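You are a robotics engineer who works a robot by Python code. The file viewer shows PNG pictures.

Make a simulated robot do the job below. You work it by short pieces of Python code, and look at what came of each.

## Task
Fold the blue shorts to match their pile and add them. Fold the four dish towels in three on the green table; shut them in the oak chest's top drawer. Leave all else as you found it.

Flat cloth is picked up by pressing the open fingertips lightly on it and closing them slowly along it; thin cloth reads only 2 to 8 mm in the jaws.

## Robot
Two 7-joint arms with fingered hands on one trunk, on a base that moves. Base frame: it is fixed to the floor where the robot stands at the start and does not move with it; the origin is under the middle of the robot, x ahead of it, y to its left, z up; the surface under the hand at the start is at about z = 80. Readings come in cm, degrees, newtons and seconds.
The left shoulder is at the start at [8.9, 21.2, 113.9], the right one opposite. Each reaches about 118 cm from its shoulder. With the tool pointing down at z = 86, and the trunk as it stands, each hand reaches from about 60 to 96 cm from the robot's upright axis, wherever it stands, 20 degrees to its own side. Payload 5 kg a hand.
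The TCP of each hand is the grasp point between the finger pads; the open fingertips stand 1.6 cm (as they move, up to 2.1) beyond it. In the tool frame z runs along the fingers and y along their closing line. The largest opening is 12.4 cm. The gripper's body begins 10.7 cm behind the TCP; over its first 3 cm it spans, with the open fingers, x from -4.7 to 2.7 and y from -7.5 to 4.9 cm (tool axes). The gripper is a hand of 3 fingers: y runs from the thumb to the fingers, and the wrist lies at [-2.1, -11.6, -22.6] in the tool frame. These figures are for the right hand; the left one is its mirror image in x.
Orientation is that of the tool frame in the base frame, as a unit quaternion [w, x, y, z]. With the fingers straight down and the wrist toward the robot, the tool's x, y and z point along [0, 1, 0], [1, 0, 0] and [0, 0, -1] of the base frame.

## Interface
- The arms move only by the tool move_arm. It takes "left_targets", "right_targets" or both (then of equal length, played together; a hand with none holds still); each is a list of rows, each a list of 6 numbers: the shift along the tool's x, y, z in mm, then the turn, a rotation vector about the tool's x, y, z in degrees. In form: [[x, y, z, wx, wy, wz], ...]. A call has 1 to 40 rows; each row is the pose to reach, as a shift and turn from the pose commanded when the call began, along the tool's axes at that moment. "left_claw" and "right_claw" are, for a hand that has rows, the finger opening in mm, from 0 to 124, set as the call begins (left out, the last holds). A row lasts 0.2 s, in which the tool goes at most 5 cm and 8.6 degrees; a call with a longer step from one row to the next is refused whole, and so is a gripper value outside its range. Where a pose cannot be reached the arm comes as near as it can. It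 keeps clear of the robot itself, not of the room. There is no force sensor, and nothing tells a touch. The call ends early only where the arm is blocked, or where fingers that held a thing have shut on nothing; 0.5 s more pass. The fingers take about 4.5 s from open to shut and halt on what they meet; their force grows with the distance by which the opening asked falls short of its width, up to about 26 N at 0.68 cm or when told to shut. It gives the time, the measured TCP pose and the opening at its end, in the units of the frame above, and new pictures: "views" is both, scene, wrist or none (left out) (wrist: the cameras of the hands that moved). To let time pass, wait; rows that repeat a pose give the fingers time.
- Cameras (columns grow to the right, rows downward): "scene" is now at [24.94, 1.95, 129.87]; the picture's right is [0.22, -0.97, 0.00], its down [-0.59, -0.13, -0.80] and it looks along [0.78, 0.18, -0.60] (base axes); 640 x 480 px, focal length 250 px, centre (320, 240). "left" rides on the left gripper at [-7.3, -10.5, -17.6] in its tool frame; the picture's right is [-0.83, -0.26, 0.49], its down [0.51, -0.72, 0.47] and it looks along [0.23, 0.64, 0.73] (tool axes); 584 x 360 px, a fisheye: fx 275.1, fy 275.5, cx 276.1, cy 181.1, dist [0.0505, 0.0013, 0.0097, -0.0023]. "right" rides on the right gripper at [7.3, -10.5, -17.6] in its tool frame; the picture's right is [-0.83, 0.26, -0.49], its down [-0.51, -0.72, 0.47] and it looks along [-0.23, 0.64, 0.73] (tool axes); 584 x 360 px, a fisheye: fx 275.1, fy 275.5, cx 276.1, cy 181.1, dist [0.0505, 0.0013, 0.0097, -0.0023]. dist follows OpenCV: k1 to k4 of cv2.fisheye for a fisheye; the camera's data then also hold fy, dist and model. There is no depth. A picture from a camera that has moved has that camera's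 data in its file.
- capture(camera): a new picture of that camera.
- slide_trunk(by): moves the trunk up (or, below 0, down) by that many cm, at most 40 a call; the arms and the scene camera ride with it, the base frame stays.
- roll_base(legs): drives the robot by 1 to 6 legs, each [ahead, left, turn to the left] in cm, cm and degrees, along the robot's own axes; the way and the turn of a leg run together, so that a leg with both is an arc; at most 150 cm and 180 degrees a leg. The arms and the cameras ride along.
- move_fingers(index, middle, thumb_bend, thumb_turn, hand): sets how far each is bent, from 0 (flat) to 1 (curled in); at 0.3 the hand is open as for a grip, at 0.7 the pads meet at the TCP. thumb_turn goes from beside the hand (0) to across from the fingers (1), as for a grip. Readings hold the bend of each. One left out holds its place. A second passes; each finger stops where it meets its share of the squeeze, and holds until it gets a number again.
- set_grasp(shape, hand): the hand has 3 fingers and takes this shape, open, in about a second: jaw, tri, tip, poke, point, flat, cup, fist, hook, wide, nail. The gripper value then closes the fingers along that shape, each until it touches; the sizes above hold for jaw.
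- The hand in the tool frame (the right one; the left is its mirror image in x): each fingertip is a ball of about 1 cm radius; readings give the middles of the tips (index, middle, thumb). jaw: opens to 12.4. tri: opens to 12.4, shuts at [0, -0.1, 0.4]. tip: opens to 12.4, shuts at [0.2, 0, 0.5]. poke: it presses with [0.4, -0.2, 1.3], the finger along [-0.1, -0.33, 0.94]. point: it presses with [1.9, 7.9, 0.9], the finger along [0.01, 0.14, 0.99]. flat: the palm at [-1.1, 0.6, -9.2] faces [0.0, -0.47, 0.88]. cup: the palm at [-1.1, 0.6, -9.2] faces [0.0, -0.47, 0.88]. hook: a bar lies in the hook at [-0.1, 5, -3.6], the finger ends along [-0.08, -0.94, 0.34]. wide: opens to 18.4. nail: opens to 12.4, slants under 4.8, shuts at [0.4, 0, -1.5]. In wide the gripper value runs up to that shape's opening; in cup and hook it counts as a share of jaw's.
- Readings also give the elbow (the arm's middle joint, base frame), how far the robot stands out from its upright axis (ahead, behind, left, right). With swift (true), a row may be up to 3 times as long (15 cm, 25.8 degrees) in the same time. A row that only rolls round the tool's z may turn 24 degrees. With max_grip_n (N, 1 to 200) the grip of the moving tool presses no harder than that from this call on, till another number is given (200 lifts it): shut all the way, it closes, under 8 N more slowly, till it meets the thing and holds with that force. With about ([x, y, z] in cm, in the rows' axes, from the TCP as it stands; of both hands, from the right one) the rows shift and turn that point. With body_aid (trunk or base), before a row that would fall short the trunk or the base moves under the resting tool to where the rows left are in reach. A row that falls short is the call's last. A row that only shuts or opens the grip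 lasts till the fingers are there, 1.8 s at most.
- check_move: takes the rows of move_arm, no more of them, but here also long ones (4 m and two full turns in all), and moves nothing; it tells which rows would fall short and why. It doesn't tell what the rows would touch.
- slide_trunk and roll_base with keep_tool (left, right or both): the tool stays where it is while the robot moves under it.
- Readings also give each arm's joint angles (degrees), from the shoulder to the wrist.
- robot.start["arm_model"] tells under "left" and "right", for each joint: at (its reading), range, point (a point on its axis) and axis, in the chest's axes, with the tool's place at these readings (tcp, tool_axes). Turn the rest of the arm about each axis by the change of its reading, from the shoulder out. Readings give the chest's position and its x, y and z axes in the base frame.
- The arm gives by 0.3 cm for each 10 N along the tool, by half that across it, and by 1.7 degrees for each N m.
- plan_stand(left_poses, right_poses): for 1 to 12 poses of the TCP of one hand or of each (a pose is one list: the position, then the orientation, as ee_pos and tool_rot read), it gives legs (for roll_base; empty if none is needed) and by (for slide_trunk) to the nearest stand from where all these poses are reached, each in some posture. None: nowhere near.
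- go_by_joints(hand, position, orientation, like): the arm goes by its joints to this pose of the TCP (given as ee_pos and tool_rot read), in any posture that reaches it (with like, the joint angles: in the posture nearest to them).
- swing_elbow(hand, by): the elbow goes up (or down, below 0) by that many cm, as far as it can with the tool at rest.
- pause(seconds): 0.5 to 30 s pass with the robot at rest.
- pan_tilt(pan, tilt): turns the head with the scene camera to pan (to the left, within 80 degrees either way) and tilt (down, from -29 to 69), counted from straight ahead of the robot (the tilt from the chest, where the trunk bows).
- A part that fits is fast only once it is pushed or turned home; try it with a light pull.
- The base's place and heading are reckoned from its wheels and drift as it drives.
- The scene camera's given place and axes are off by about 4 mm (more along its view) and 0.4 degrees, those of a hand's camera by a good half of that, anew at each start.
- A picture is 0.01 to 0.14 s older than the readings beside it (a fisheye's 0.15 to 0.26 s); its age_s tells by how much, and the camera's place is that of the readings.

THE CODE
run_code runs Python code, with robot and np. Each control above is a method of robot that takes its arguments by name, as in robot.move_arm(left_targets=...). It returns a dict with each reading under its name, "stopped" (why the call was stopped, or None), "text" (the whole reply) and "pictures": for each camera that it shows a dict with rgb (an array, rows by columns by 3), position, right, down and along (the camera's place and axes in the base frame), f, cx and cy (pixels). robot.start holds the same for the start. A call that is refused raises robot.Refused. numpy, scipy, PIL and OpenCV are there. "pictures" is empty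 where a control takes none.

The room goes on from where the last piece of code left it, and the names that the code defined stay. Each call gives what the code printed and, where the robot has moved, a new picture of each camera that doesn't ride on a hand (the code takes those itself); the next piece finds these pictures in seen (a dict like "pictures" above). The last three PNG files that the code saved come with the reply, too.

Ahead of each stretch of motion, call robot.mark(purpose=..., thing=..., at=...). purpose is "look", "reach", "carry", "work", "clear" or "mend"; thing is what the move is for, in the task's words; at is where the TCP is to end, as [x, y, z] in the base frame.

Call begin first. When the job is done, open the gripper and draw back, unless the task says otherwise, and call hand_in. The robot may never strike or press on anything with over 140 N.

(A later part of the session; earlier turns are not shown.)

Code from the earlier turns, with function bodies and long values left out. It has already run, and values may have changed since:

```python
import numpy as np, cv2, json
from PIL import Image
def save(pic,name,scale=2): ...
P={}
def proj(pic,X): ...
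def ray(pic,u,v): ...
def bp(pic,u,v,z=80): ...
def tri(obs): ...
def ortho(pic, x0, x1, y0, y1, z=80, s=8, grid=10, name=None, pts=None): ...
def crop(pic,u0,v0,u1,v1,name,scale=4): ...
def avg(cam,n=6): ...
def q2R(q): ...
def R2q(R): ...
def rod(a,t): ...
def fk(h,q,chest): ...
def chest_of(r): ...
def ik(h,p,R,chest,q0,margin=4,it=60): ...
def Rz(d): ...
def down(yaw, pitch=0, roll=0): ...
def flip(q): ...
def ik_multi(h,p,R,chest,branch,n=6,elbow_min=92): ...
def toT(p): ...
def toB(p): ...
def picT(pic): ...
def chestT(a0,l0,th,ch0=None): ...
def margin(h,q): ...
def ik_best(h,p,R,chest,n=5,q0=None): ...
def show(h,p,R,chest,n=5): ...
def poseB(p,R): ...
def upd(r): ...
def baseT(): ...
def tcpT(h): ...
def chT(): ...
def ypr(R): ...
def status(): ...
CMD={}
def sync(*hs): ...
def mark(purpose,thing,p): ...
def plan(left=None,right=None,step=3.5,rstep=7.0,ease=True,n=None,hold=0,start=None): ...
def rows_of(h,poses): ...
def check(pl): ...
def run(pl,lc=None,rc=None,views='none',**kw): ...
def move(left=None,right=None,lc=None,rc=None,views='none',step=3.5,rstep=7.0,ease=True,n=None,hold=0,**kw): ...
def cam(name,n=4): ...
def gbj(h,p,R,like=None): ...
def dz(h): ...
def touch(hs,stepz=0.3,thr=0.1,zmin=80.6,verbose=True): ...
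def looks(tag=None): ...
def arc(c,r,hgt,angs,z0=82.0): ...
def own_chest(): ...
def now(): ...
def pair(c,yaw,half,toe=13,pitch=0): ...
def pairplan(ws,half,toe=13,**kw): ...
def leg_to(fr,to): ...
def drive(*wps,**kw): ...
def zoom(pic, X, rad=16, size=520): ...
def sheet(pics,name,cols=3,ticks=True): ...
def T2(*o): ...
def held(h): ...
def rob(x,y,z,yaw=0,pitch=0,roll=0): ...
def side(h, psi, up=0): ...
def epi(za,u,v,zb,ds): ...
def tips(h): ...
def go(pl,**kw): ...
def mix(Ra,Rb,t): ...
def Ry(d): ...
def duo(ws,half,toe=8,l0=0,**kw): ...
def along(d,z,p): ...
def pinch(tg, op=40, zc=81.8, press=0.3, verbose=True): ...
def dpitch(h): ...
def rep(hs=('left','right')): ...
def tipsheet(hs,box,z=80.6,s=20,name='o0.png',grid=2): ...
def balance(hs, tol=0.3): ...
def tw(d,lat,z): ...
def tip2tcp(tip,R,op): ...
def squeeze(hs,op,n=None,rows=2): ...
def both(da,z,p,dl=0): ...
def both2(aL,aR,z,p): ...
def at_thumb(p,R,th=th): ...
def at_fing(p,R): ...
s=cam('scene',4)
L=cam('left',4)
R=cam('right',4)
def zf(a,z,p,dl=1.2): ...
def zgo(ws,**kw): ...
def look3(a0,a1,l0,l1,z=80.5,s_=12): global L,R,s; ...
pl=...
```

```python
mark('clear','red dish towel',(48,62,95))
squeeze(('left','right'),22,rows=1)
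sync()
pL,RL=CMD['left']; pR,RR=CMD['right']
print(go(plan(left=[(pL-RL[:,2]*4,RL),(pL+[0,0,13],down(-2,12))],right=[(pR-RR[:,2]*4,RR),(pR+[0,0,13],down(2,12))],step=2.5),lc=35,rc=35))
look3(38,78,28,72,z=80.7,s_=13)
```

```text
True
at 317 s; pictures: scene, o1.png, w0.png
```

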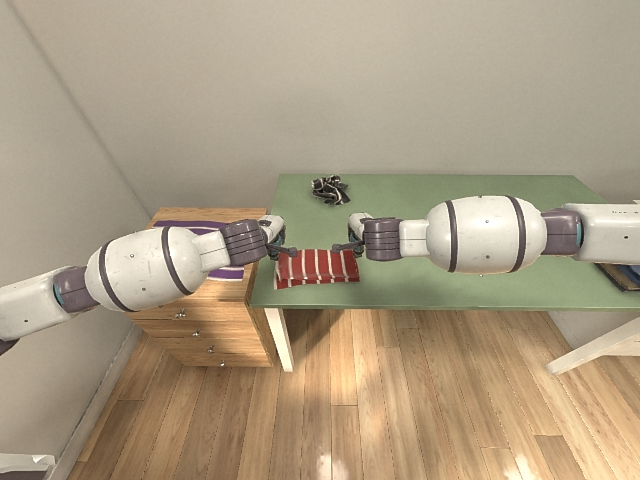

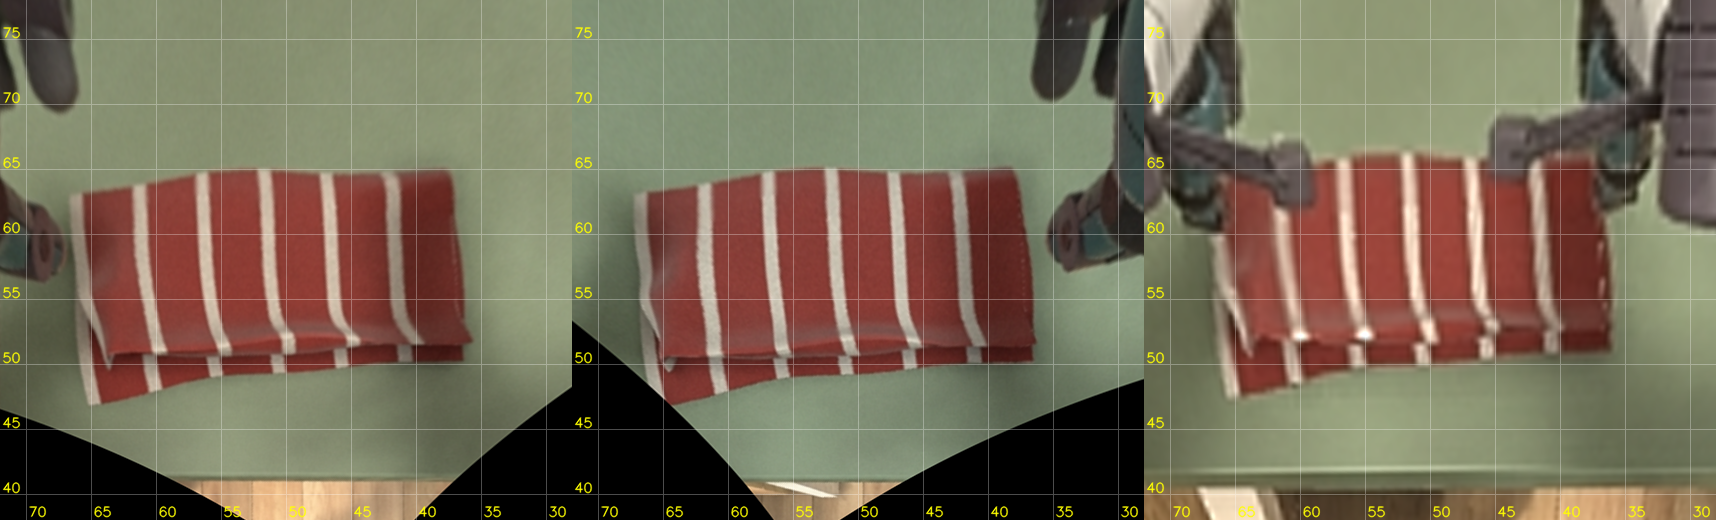

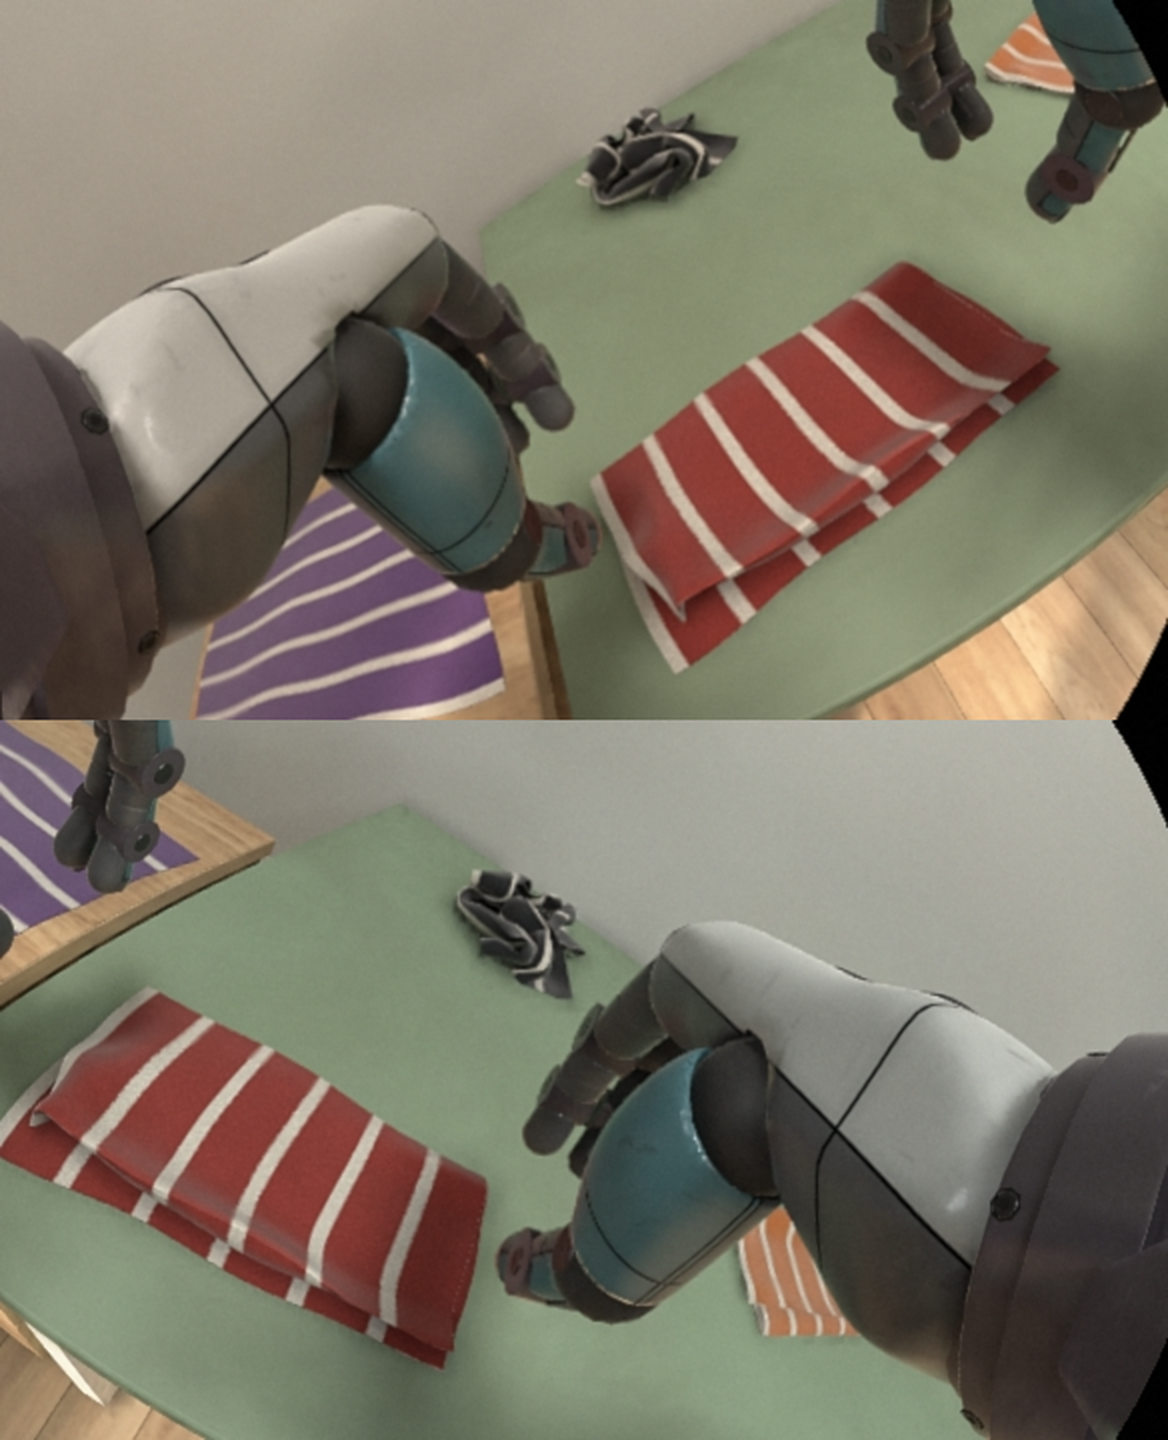

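```python
P['redDone']=(s,L,R)
mark('reach','black dish towel',(88,36,97))
sync()
print(go(plan(left=[((60,64,99),down(-8,5))],right=[((64,36,97),down(15,5))]),lc=60,rc=40))
drive((10,46,0)); status()
s=cam('scene',4); L=cam('left',4); R=cam('right',4)
Z=[zoom(q,(103,48,82),17,size=760) for q in (L,R,s)]
for q in Z: q['rgb']=np.clip((q['rgb']/255.)**0.6*255,0,255).astype(np.uint8)
sheet(Z,'z.png',2)
Image.fromarray(np.hstack([ortho(q,85,122,30,66,z=80.4,s=15,grid=5) for q in (L,R,s)])).save('o1.png')
```

```text
True
t 321.1 base [9.3, 46.4, 0.0] chest [9.0, 46.1, 137.1] bow 9.9 travel [-55.1, 1.3] stopped None
   left [81.84, 60.15, 99.02] [-8.3, 5.0, -0.1] w 5.8 q [70, 46, -71, 108, 36, -66, 56] elbow [42, 100, 120]
  right [85.57, 32.01, 97.05] [14.3, 5.1, -0.5] w 3.96 q [96, 45, -108, 100, 43, -45, 65] elbow [47, -6, 134]
at 321 s; pictures: scene, z.png, o1.png
```

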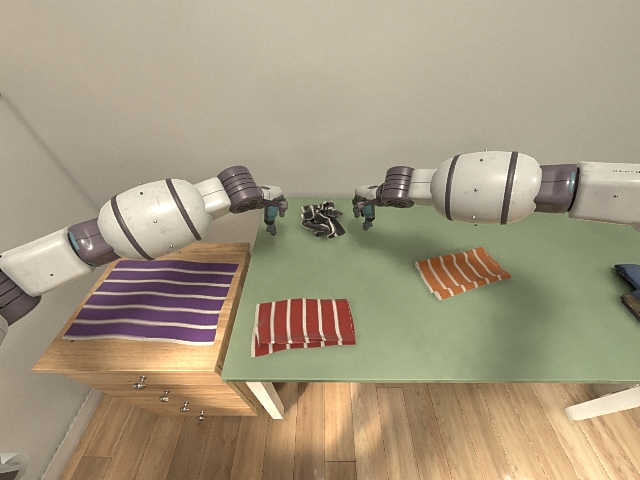

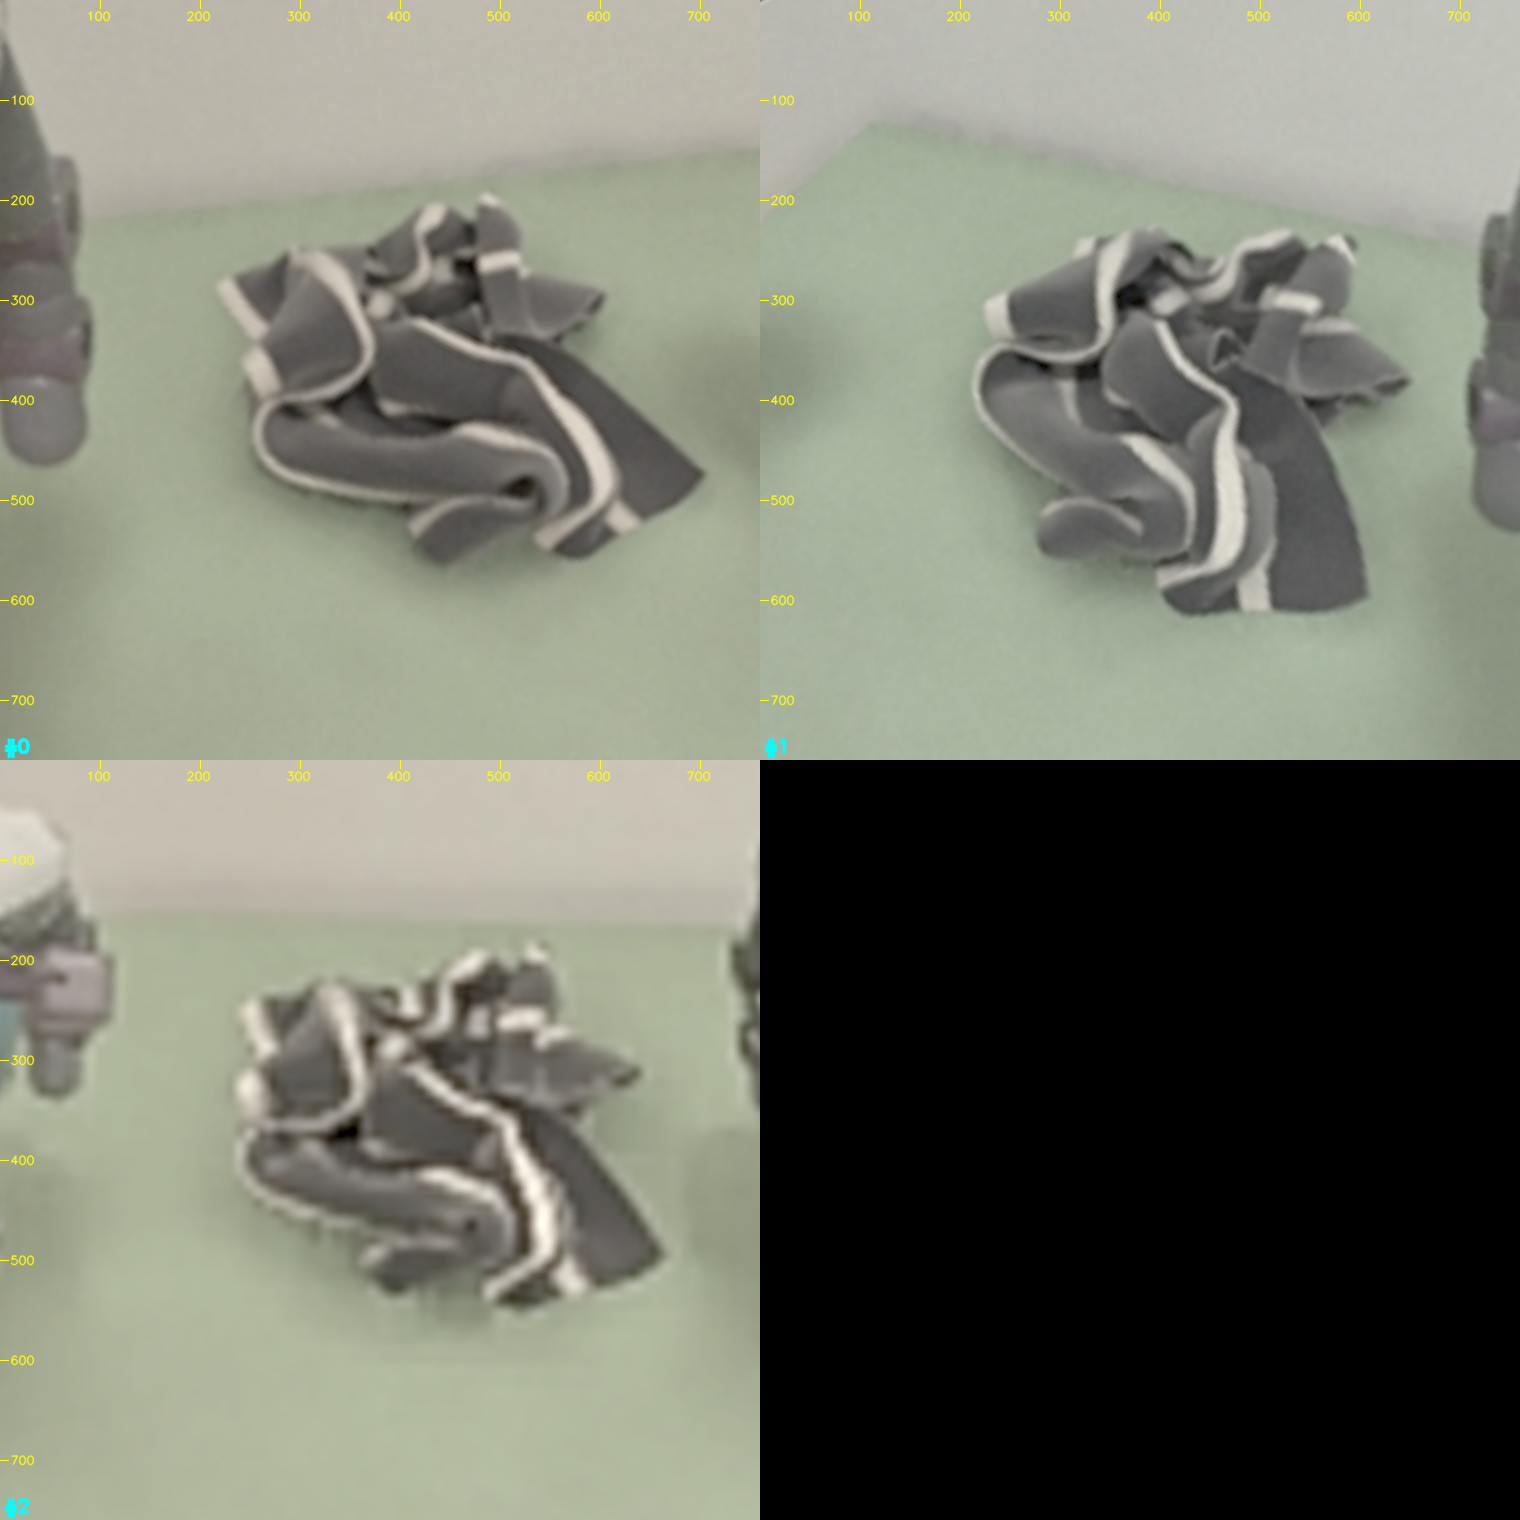

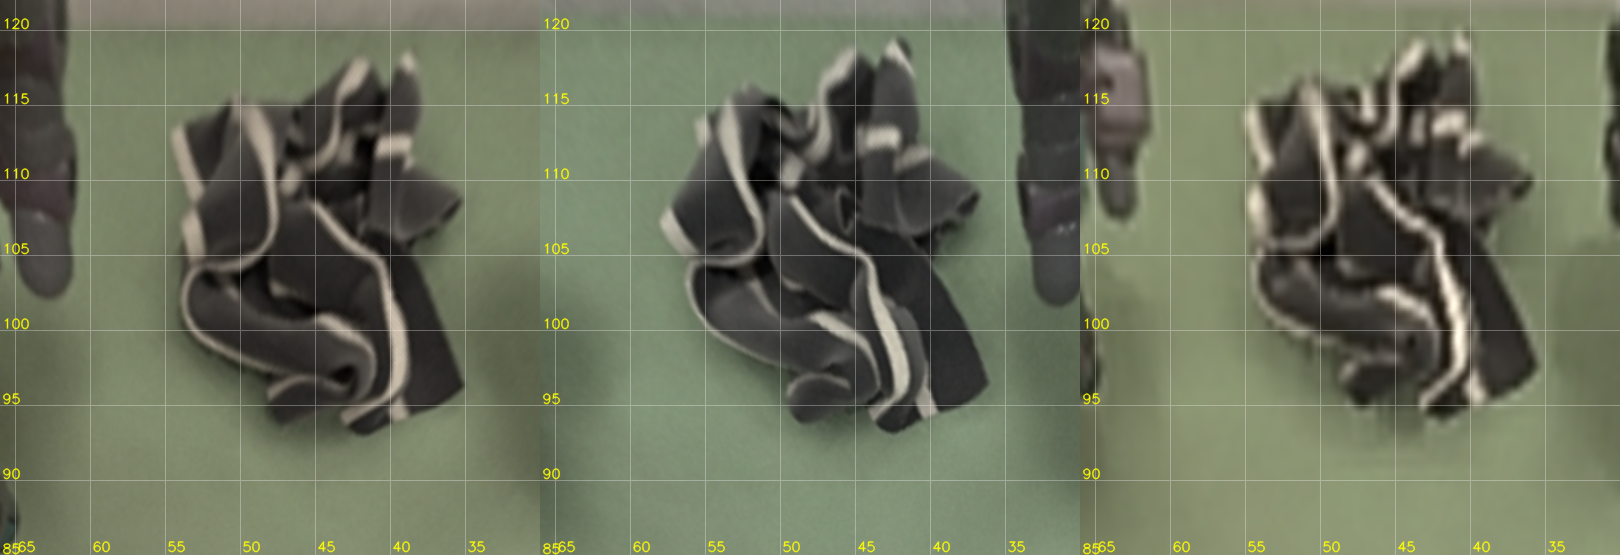

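```python
P['blk0']=(s,L,R)
T2((0,705,475),(1,608,597)); T2((0,543,543),(1,402,580)); T2((0,598,470),(1,468,500)); T2((0,412,525),(1,282,520)); T2((0,218,285),(1,322,245));T2((0,605,295),(1,650,382))
mark('reach','black dish towel',(98.5,38.5,87))
print(go(plan(left=[((80,66,102),down(-12,5))],right=[((98.0,38.3,87),down(23,0))]),rc=38))
s=cam('scene',4); L=cam('left',4); R=cam('right',6)
Z=[zoom(q,(98,40,81),9,size=760) for q in (L,R)]
for q in Z: q['rgb']=np.clip((q['rgb']/255.)**0.6*255,0,255).astype(np.uint8)
sheet(Z,'z.png',2)
im=ortho(R,88,112,28,54,z=80.4,s=30,grid=2); Image.fromarray(np.clip((im/255.)**0.6*255,0,255).astype(np.uint8)).save('o1.png')
```

```text
[94.9 36.1 82.3] [[-0.8, -2.8], [-0.6, 3.2]]
[93.2 43.4 81.7] [[-0.9, -3.6], [-0.9, 3.8]]
[94.1 41.5 85.5] [[-3.0, -17.7], [-5.3, 18.5]]
[93.9 48.5 82.8] [[1.1, 4.5], [1.0, -4.5]]
[111.6  54.5  81.7] [[-0.3, -1.7], [-0.3, 1.6]]
[105.7  36.7  83.1] [[-0.4, -3.1], [-0.8, 3.4]]
True
at 323 s; pictures: scene, z.png, o1.png
```

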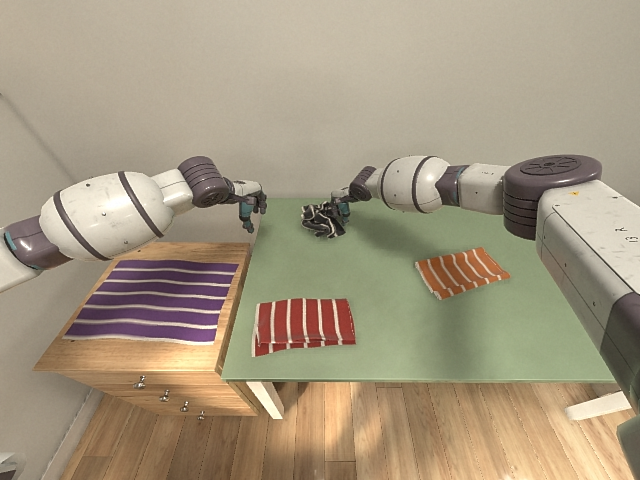

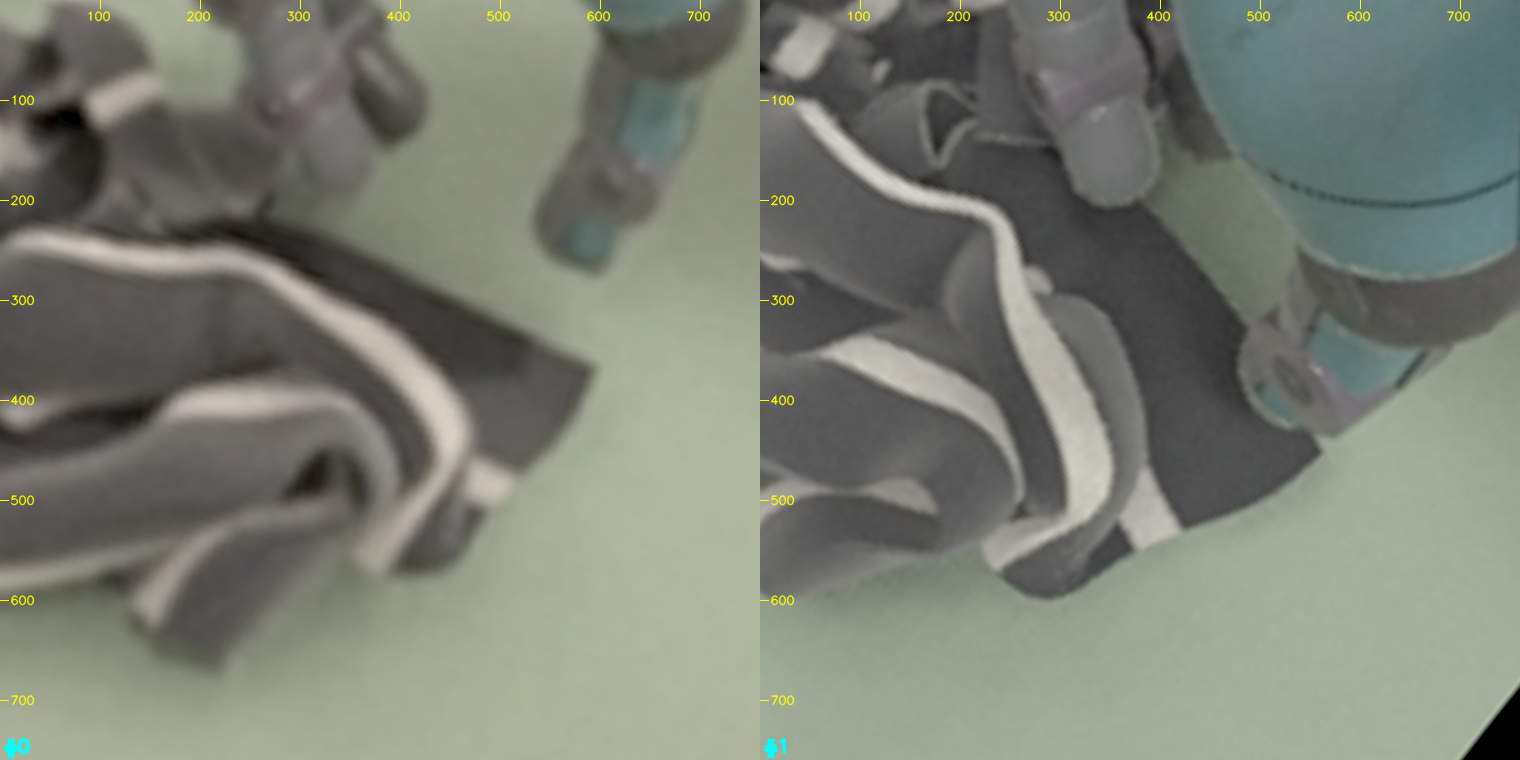

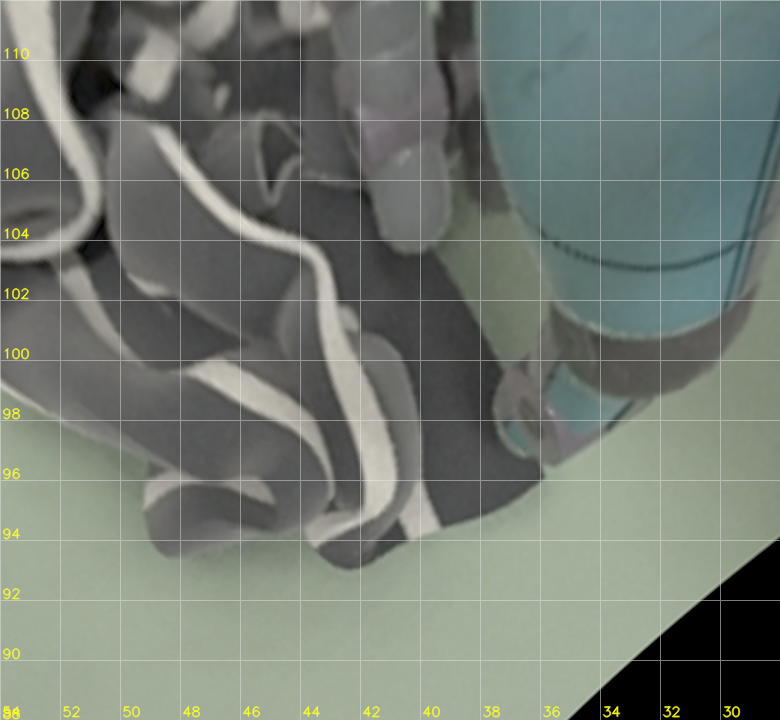

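```python
s0,L0,R0=P['blk0']
Z=[Z[0],Z[1]]+[zoom(q,(98,40,81),9,size=760) for q in (L0,R0)]
for q in Z[2:]: q['rgb']=np.clip((q['rgb']/255.)**0.6*255,0,255).astype(np.uint8)
sheet(Z,'z.png',2)
T2((0,595,368),(1,562,452)); T2((0,513,480),(1,423,528)); T2((0,382,572),(1,243,568))
```

```text
[95.4 35.9 81.4] [[-10.5, -4.8], [7.7, 9.6]]
[94.2 39.2 80.6] [[-9.2, -4.5], [6.3, 8.5]]
[93.5 43.2 80.7] [[-8.4, -4.9], [5.3, 8.2]]
at 323 s; pictures: z.png
```

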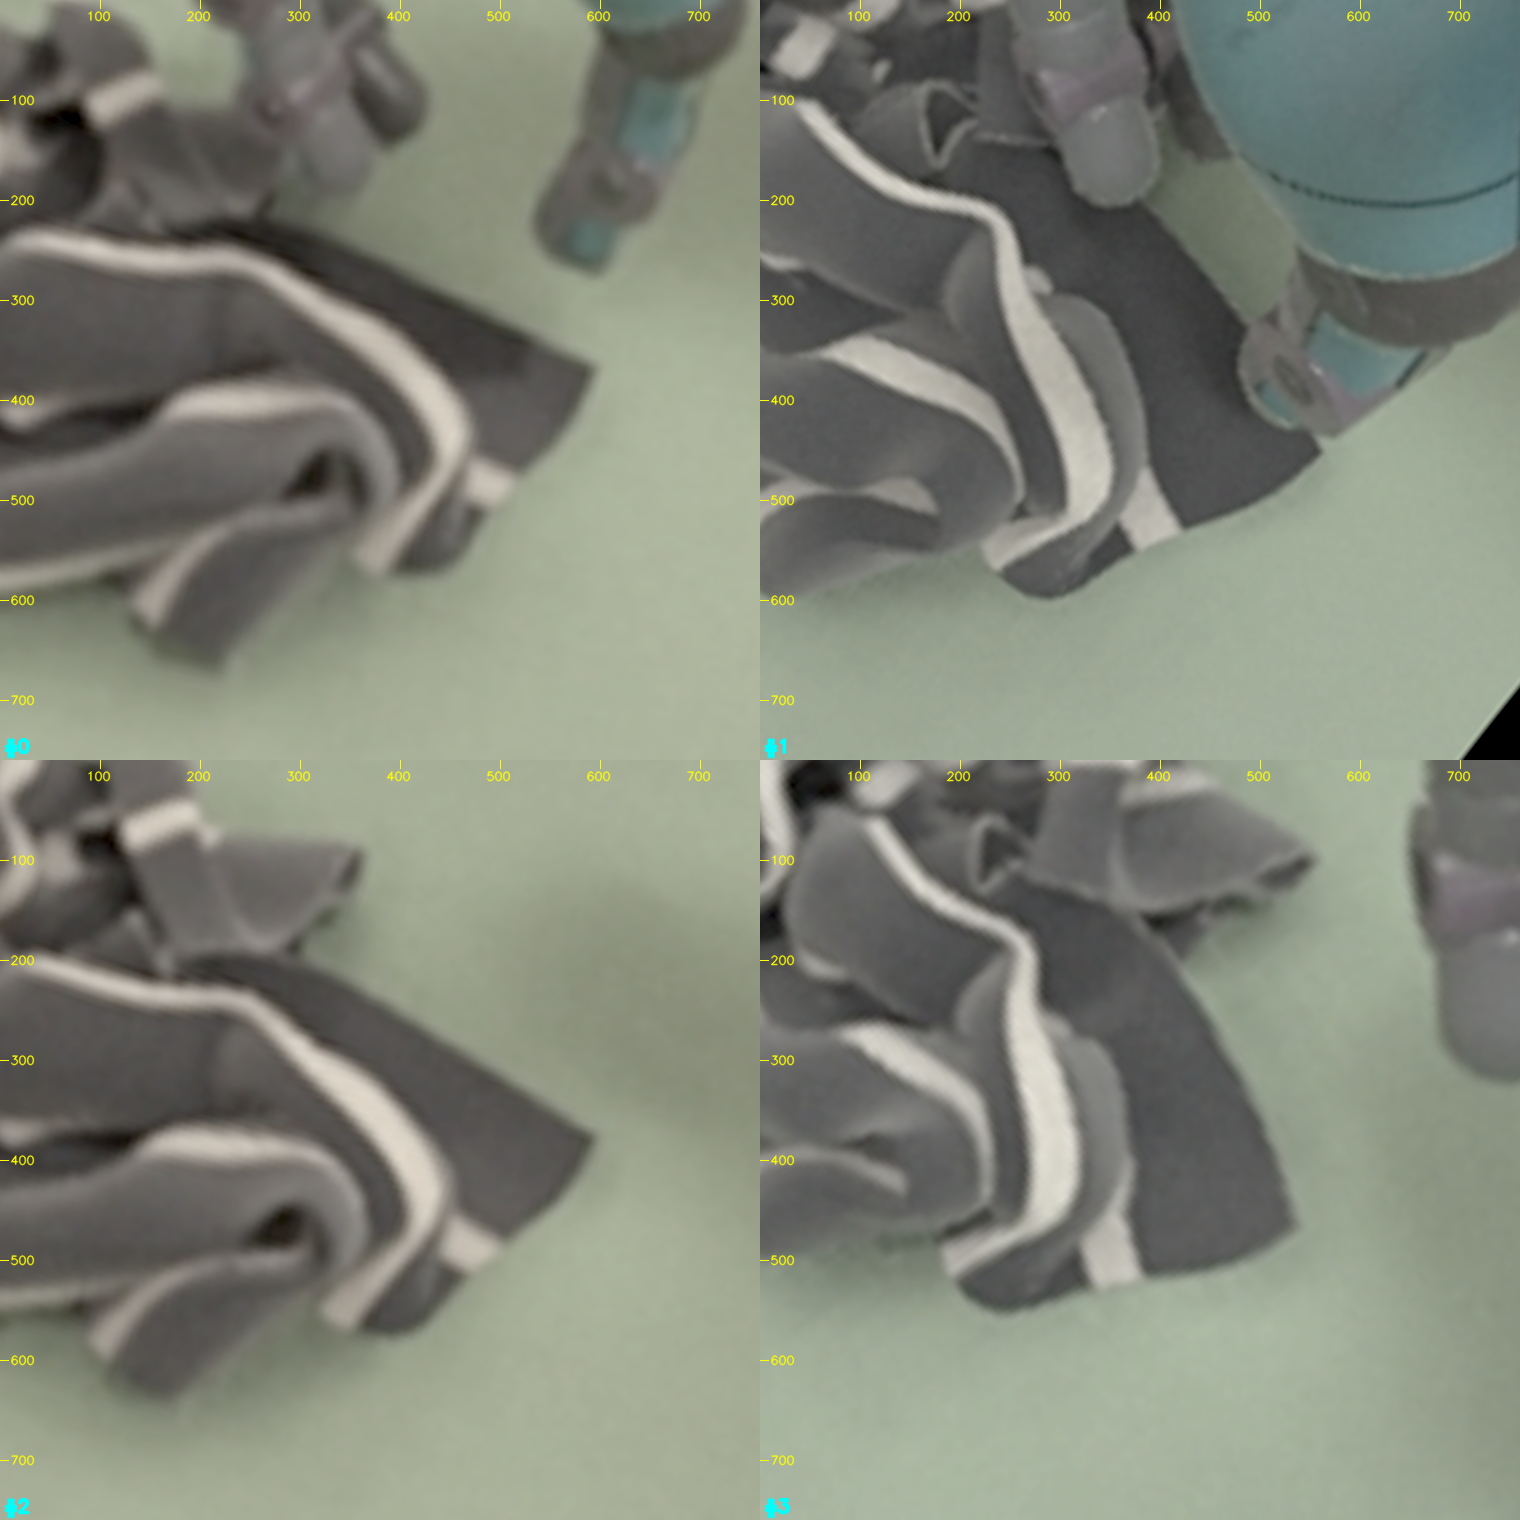

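```python
def on_line(i,uv,j,uv1,uv2):
    p=np.array(Z[i]['position']); d=ray(Z[i],*uv); q=np.array(Z[j]['position']); n=np.cross(ray(Z[j],*uv1),ray(Z[j],*uv2))
    return p+d*((q-p)@n)/(d@n)
for uv in [(562,452),(490,310),(440,245),(395,200)]: print(uv,np.round(on_line(1,uv,0,(595,368),(300,235)),1))
for uv in [(538,465),(515,380),(480,290),(430,205),(385,160)]: print(uv,np.round(on_line(3,uv,2,(597,378),(300,205)),1),np.round(on_line(3,uv,0,(595,368),(300,235)),1))
# pleat crest (2nd stripe)
for uv in [(330,450),(305,370),(265,290)]: print('crest',np.round(on_line(1,uv,0,(440,410),(290,275)),1))
```

```text
(562, 452) [95.6 36.1 81.5]
(490, 310) [99.8 37.2 80.9]
(440, 245) [101.6  38.2  81.2]
(395, 200) [102.5  39.3  81.9]
(538, 465) [95.3 36.1 82. ] [95.7 36.1 81.4]
(515, 380) [98.  36.8 81.6] [98.4 36.8 81.1]
(480, 290) [100.7  37.9  81.5] [101.   38.   81.2]
(430, 205) [102.6  39.4  82.3] [103.   39.5  81.9]
(385, 160) [102.8  40.6  83.5] [103.4  40.7  82.9]
crest [94.9 41.2 84. ]
crest [96.5 41.6 84.5]
crest [97.8 42.3 85.5]
at 323 s; pictures: none, as the robot has not moved
```

```python
n_=np.array([-0.39,0.92,0]); E=np.array([97.1,36.5,0])
RR=down(112,0.3)
g=E+0.45*n_+[0,0,81.55]
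mark('reach','black dish towel',g)
pl=plan(right=[(g-1.5*n_+[0,0,5.0],down(85,0)),(g-1.4*n_+[0,0,2.2],RR)],rstep=8.4)
print(go(pl,rc=31)); print(tips('right')); status()
L=cam('left',3); R=cam('right',4)
Z=[zoom(q,(97,38,81),8,size=760) for q in (L,R)]
for q in Z: q['rgb']=np.clip((q['rgb']/255.)**0.6*255,0,255).astype(np.uint8)
sheet(Z,'z.png',2)
```

```text
NOT RUN: right hand would fall short: row 10, 11, 12, 13 (row 10: the arm is stretched; short by 0.6 cm and 8.0 degrees; the last pose is in reach with the trunk moved by -10.0 cm; with body_aid the robot looks for a place from which the rows are in reach)
right fingertips at the last pose, as now bent (base frame): [[82.2, 62.0, 83.3], [84.0, 63.4, 83.3], [86.4, 57.7, 83.5]]
False
[[100.37757308  40.13872266  86.55      ]
 [101.17152887  38.06400962  86.6       ]
 [ 95.19109197  37.07842633  86.76      ]]
t 323.0 base [9.3, 46.4, 0.0] chest [9.0, 46.1, 137.2] bow 9.7 travel [-55.1, 1.3] stopped None
   left [79.9, 65.98, 102.01] [-11.7, 4.8, 0.1] w 5.8 q [70, 54, -69, 111, 43, -62, 49] elbow [38, 104, 123]
  right [97.96, 38.31, 87.02] [23.0, 0.0, 0.0] w 3.86 q [90, 24, -111, 63, 73, -30, 32] elbow [55, 9, 128]
at 323 s; pictures: scene, z.png
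```

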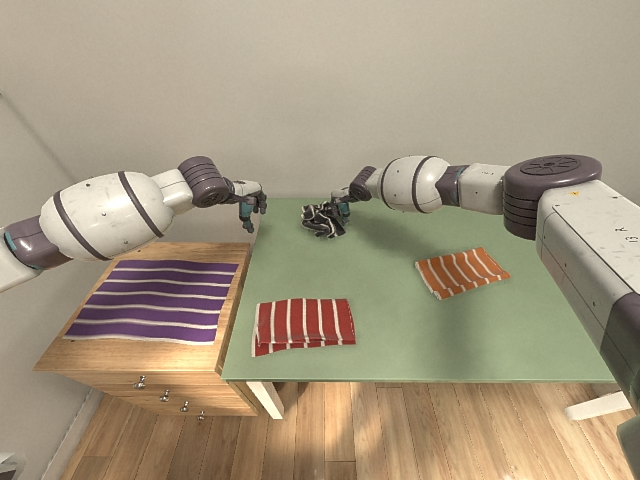

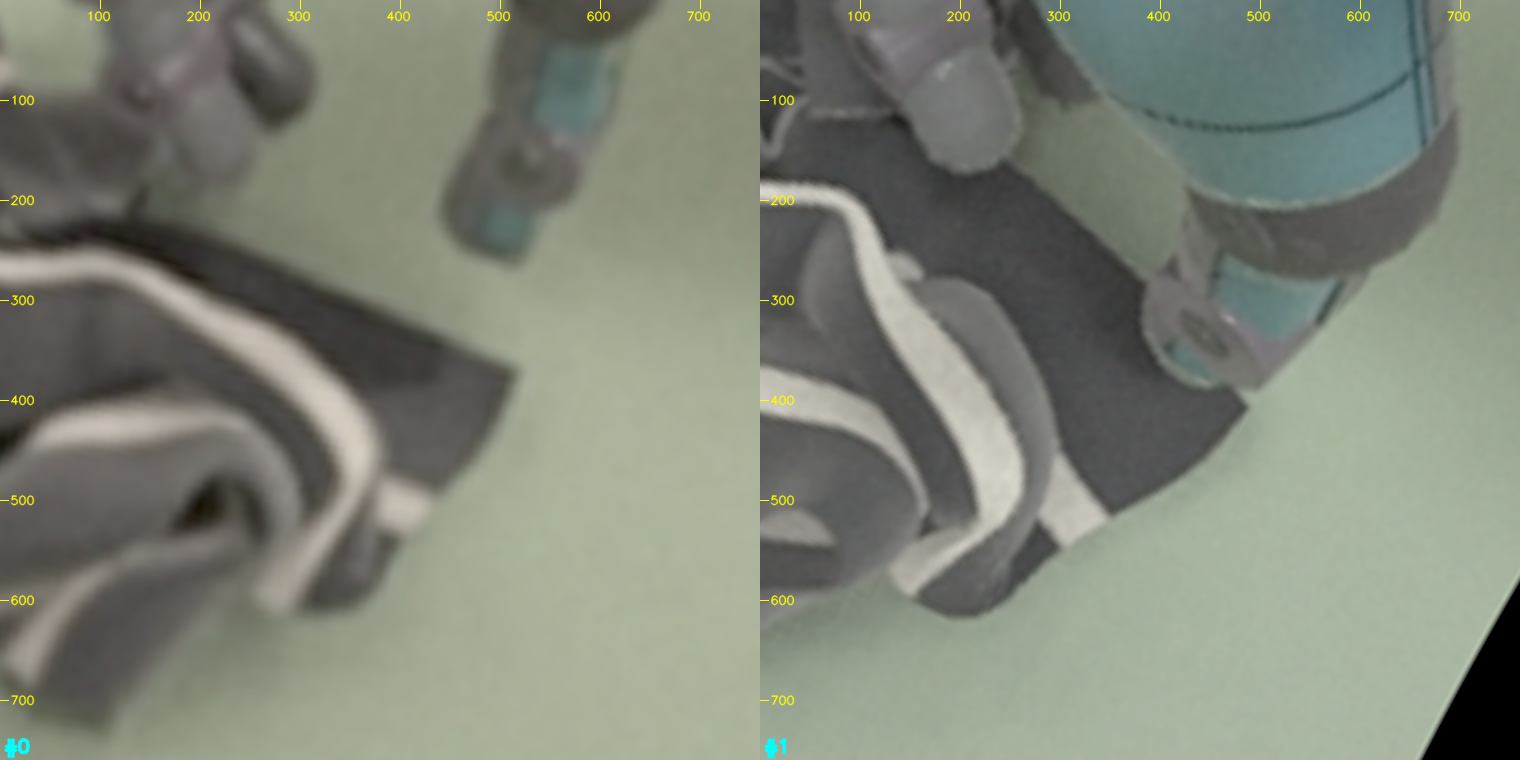

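```python
yaw=86; n_=np.array([np.cos(np.radians(yaw)),np.sin(np.radians(yaw)),0]); E=np.array([96.7,36.4,0])
RR=down(yaw,0.3)
g=E+0.4*n_+[0,0,81.55]
print(check(plan(right=[(g-1.5*n_+[0,0,5.0],down(70,0)),(g-1.4*n_+[0,0,2.2],RR),(g,RR)],rstep=8.4))[:200])
pl=plan(right=[(g-1.5*n_+[0,0,5.0],down(70,0)),(g-1.2*n_+[0,0,2.0],RR)],rstep=8.4)
print(go(pl,rc=31)); print(tips('right')); status()
def zz(X,rad,cams=('left','right'),size=760,cols=2,gam=0.6,n=4):
    global Z,PIC
    PIC={c:cam(c,n) for c in set(cams)}
    Xs=X if isinstance(X,list) else [X]*len(cams)
    Z=[zoom(PIC[c],x,rad,size=size) for c,x in zip(cams,Xs)]
    for q in Z: q['rgb']=np.clip((q['rgb']/255.)**gam*255,0,255).astype(np.uint8)
    sheet(Z,'z.png',cols)
zz((97,38,81),8)
```

```text
right hand would fall short: row 10, 11 (row 10: the arm is stretched; short by 0.4 cm and 0.0 degrees; the last pose is in reach with the trunk moved by -10.0 cm; with body_aid the robot looks for a 
True
[[95.84187176 38.20135923 83.20485676]
 [98.1746962  38.01661645 83.12611517]
 [96.33594066 33.00309787 83.25460455]]
t 325.4 base [9.3, 46.4, 0.0] chest [9.0, 46.1, 137.1] bow 9.9 travel [-55.1, 1.3] stopped None
   left [79.91, 66.0, 102.04] [-11.7, 4.8, 0.1] w 5.8 q [70, 54, -69, 111, 43, -62, 49] elbow [38, 104, 123]
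  right [96.51, 35.58, 83.65] [86.0, 0.3, -0.0] w 2.97 q [79, 9, -81, 17, 118, -68, -92] elbow [56, 21, 120]
at 325 s; pictures: scene, z.png
```

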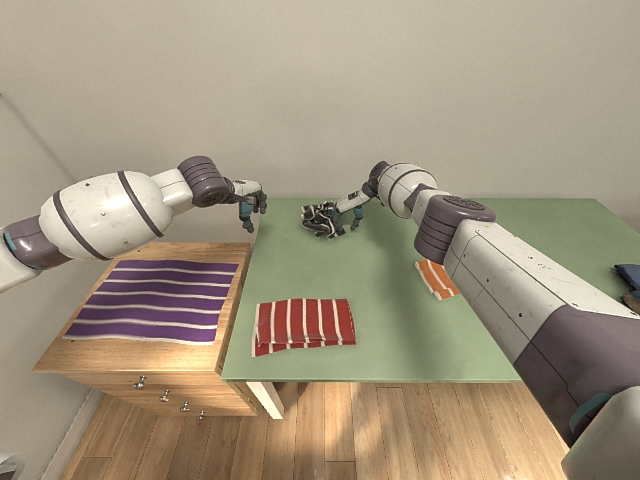

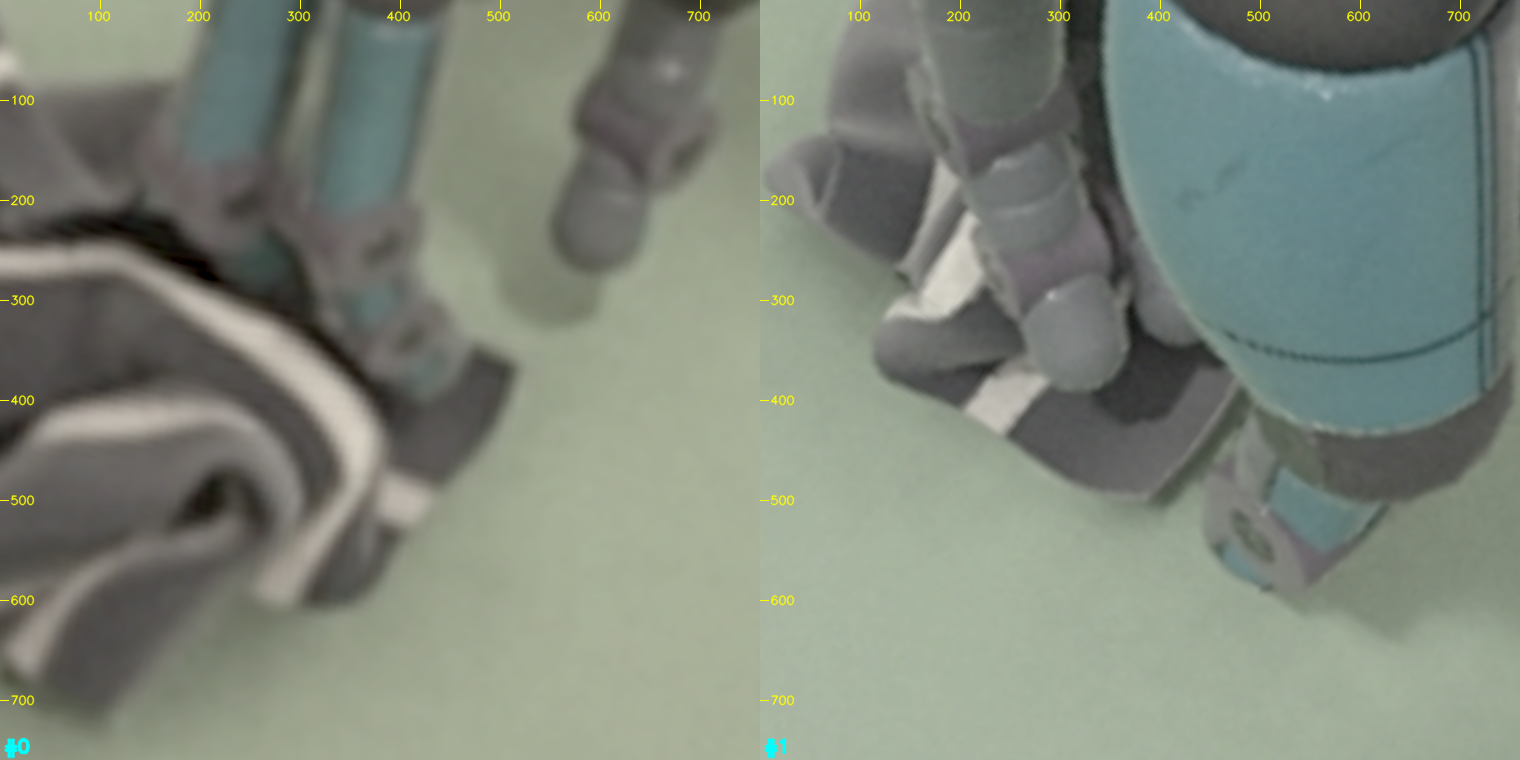

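```python
upd(robot.slide_trunk(by=-5,keep_tool='right')); sync(); status()
print(go(plan(right=[(g-0.3*n_+[0,0,0.9],RR),(g,RR)],n=4))); rep(('right',)); print(tips('right'))
zz((97,38,81),8)
```

```text
t 327.3 base [9.3, 46.4, 0.0] chest [12.4, 46.1, 132.1] bow 19.4 travel [-50.1, 6.3] stopped None
   left [79.93, 65.98, 97.15] [-11.7, 5.0, 0.2] w 5.8 q [57, 48, -40, 117, 37, -75, 37] elbow [37, 101, 106]
  right [96.65, 35.62, 83.66] [86.0, 0.2, -0.1] w 2.97 q [91, 23, -85, 47, 116, -62, -75] elbow [57, 9, 117]
  dev right [-0.06 -0.    0.36]
True
    right z 81.91 dz 0.36 dpitch 0.16 w 2.99 tips y,z [(2.44, 0.4), (2.37, 0.48), (-2.58, 0.38)]
[[96.01567288 39.29029736 81.52878873]
 [98.35543185 39.05978628 81.4500955 ]
 [96.49914621 34.22516353 81.50948004]]
at 329 s; pictures: scene, z.png
```

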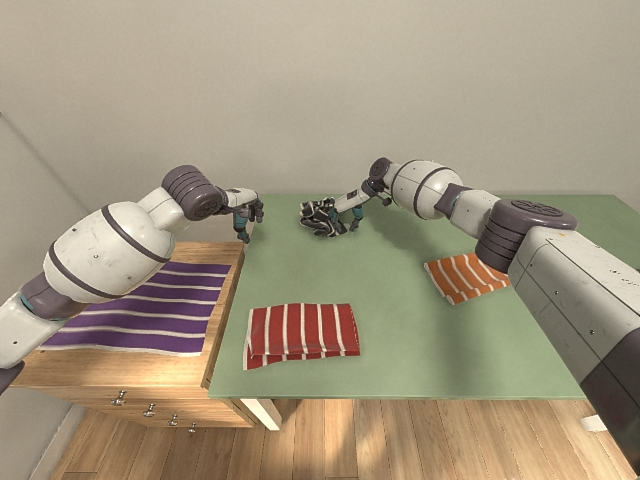

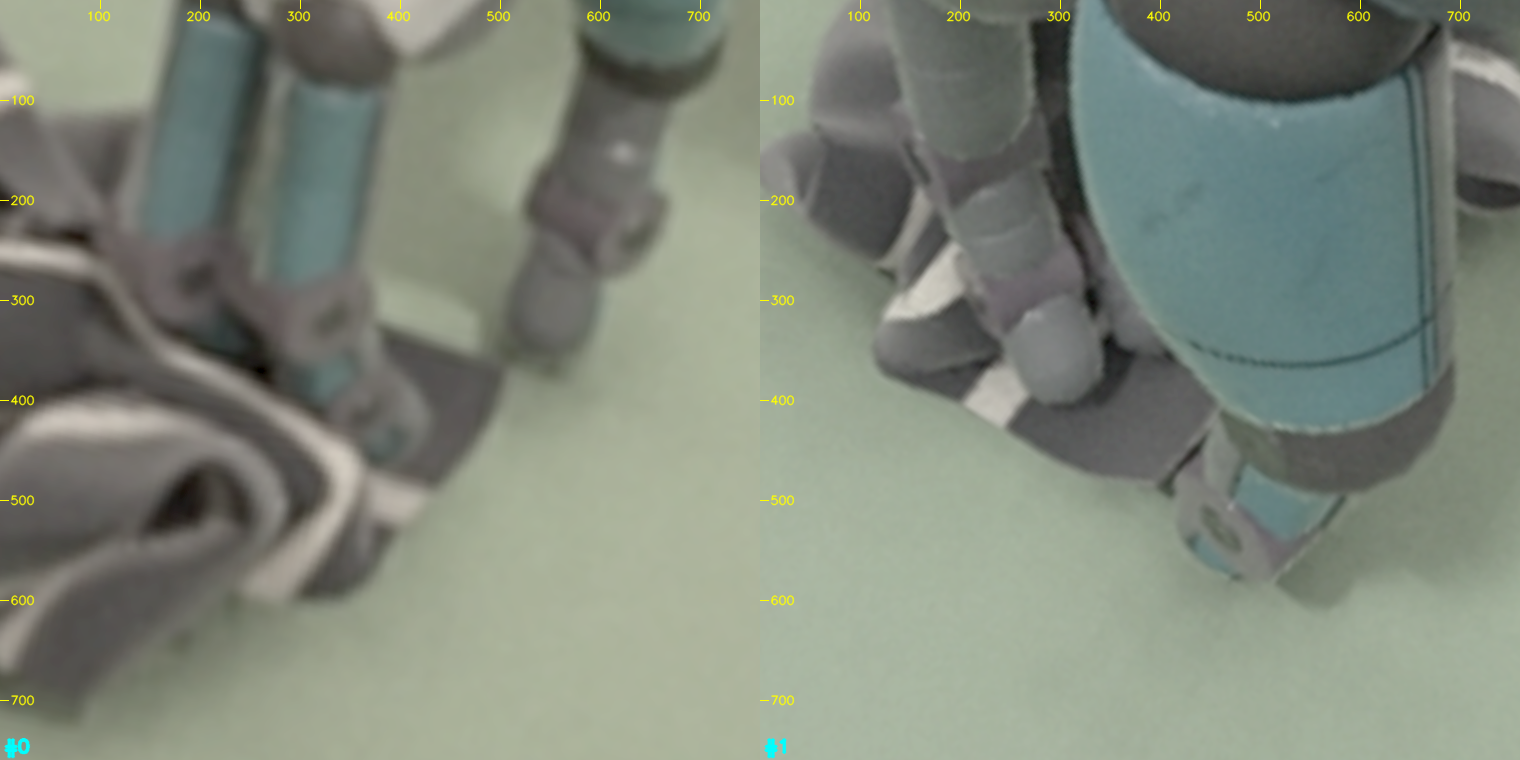

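```python
RR=down(yaw,1.8)
mark('work','black dish towel',g)
run(plan(right=[(g,RR)],n=1)); rep(('right',))
squeeze(('right',),14,6); rep(('right',))
zz((97,37,81),7)
```

```text
dev right [-0.06 -0.07  0.42]
    right z 81.97 dz 0.42 dpitch -0.07 w 3.06 tips y,z [(2.58, 0.62), (2.47, 0.47), (-2.58, 0.38)]
  dev right [-0.05 -0.08  0.3 ]
    right z 81.85 dz 0.30 dpitch -0.07 w 1.45 tips y,z [(0.98, 0.4), (1.55, 0.39), (-1.62, 0.19)]
at 331 s; pictures: scene, z.png
```

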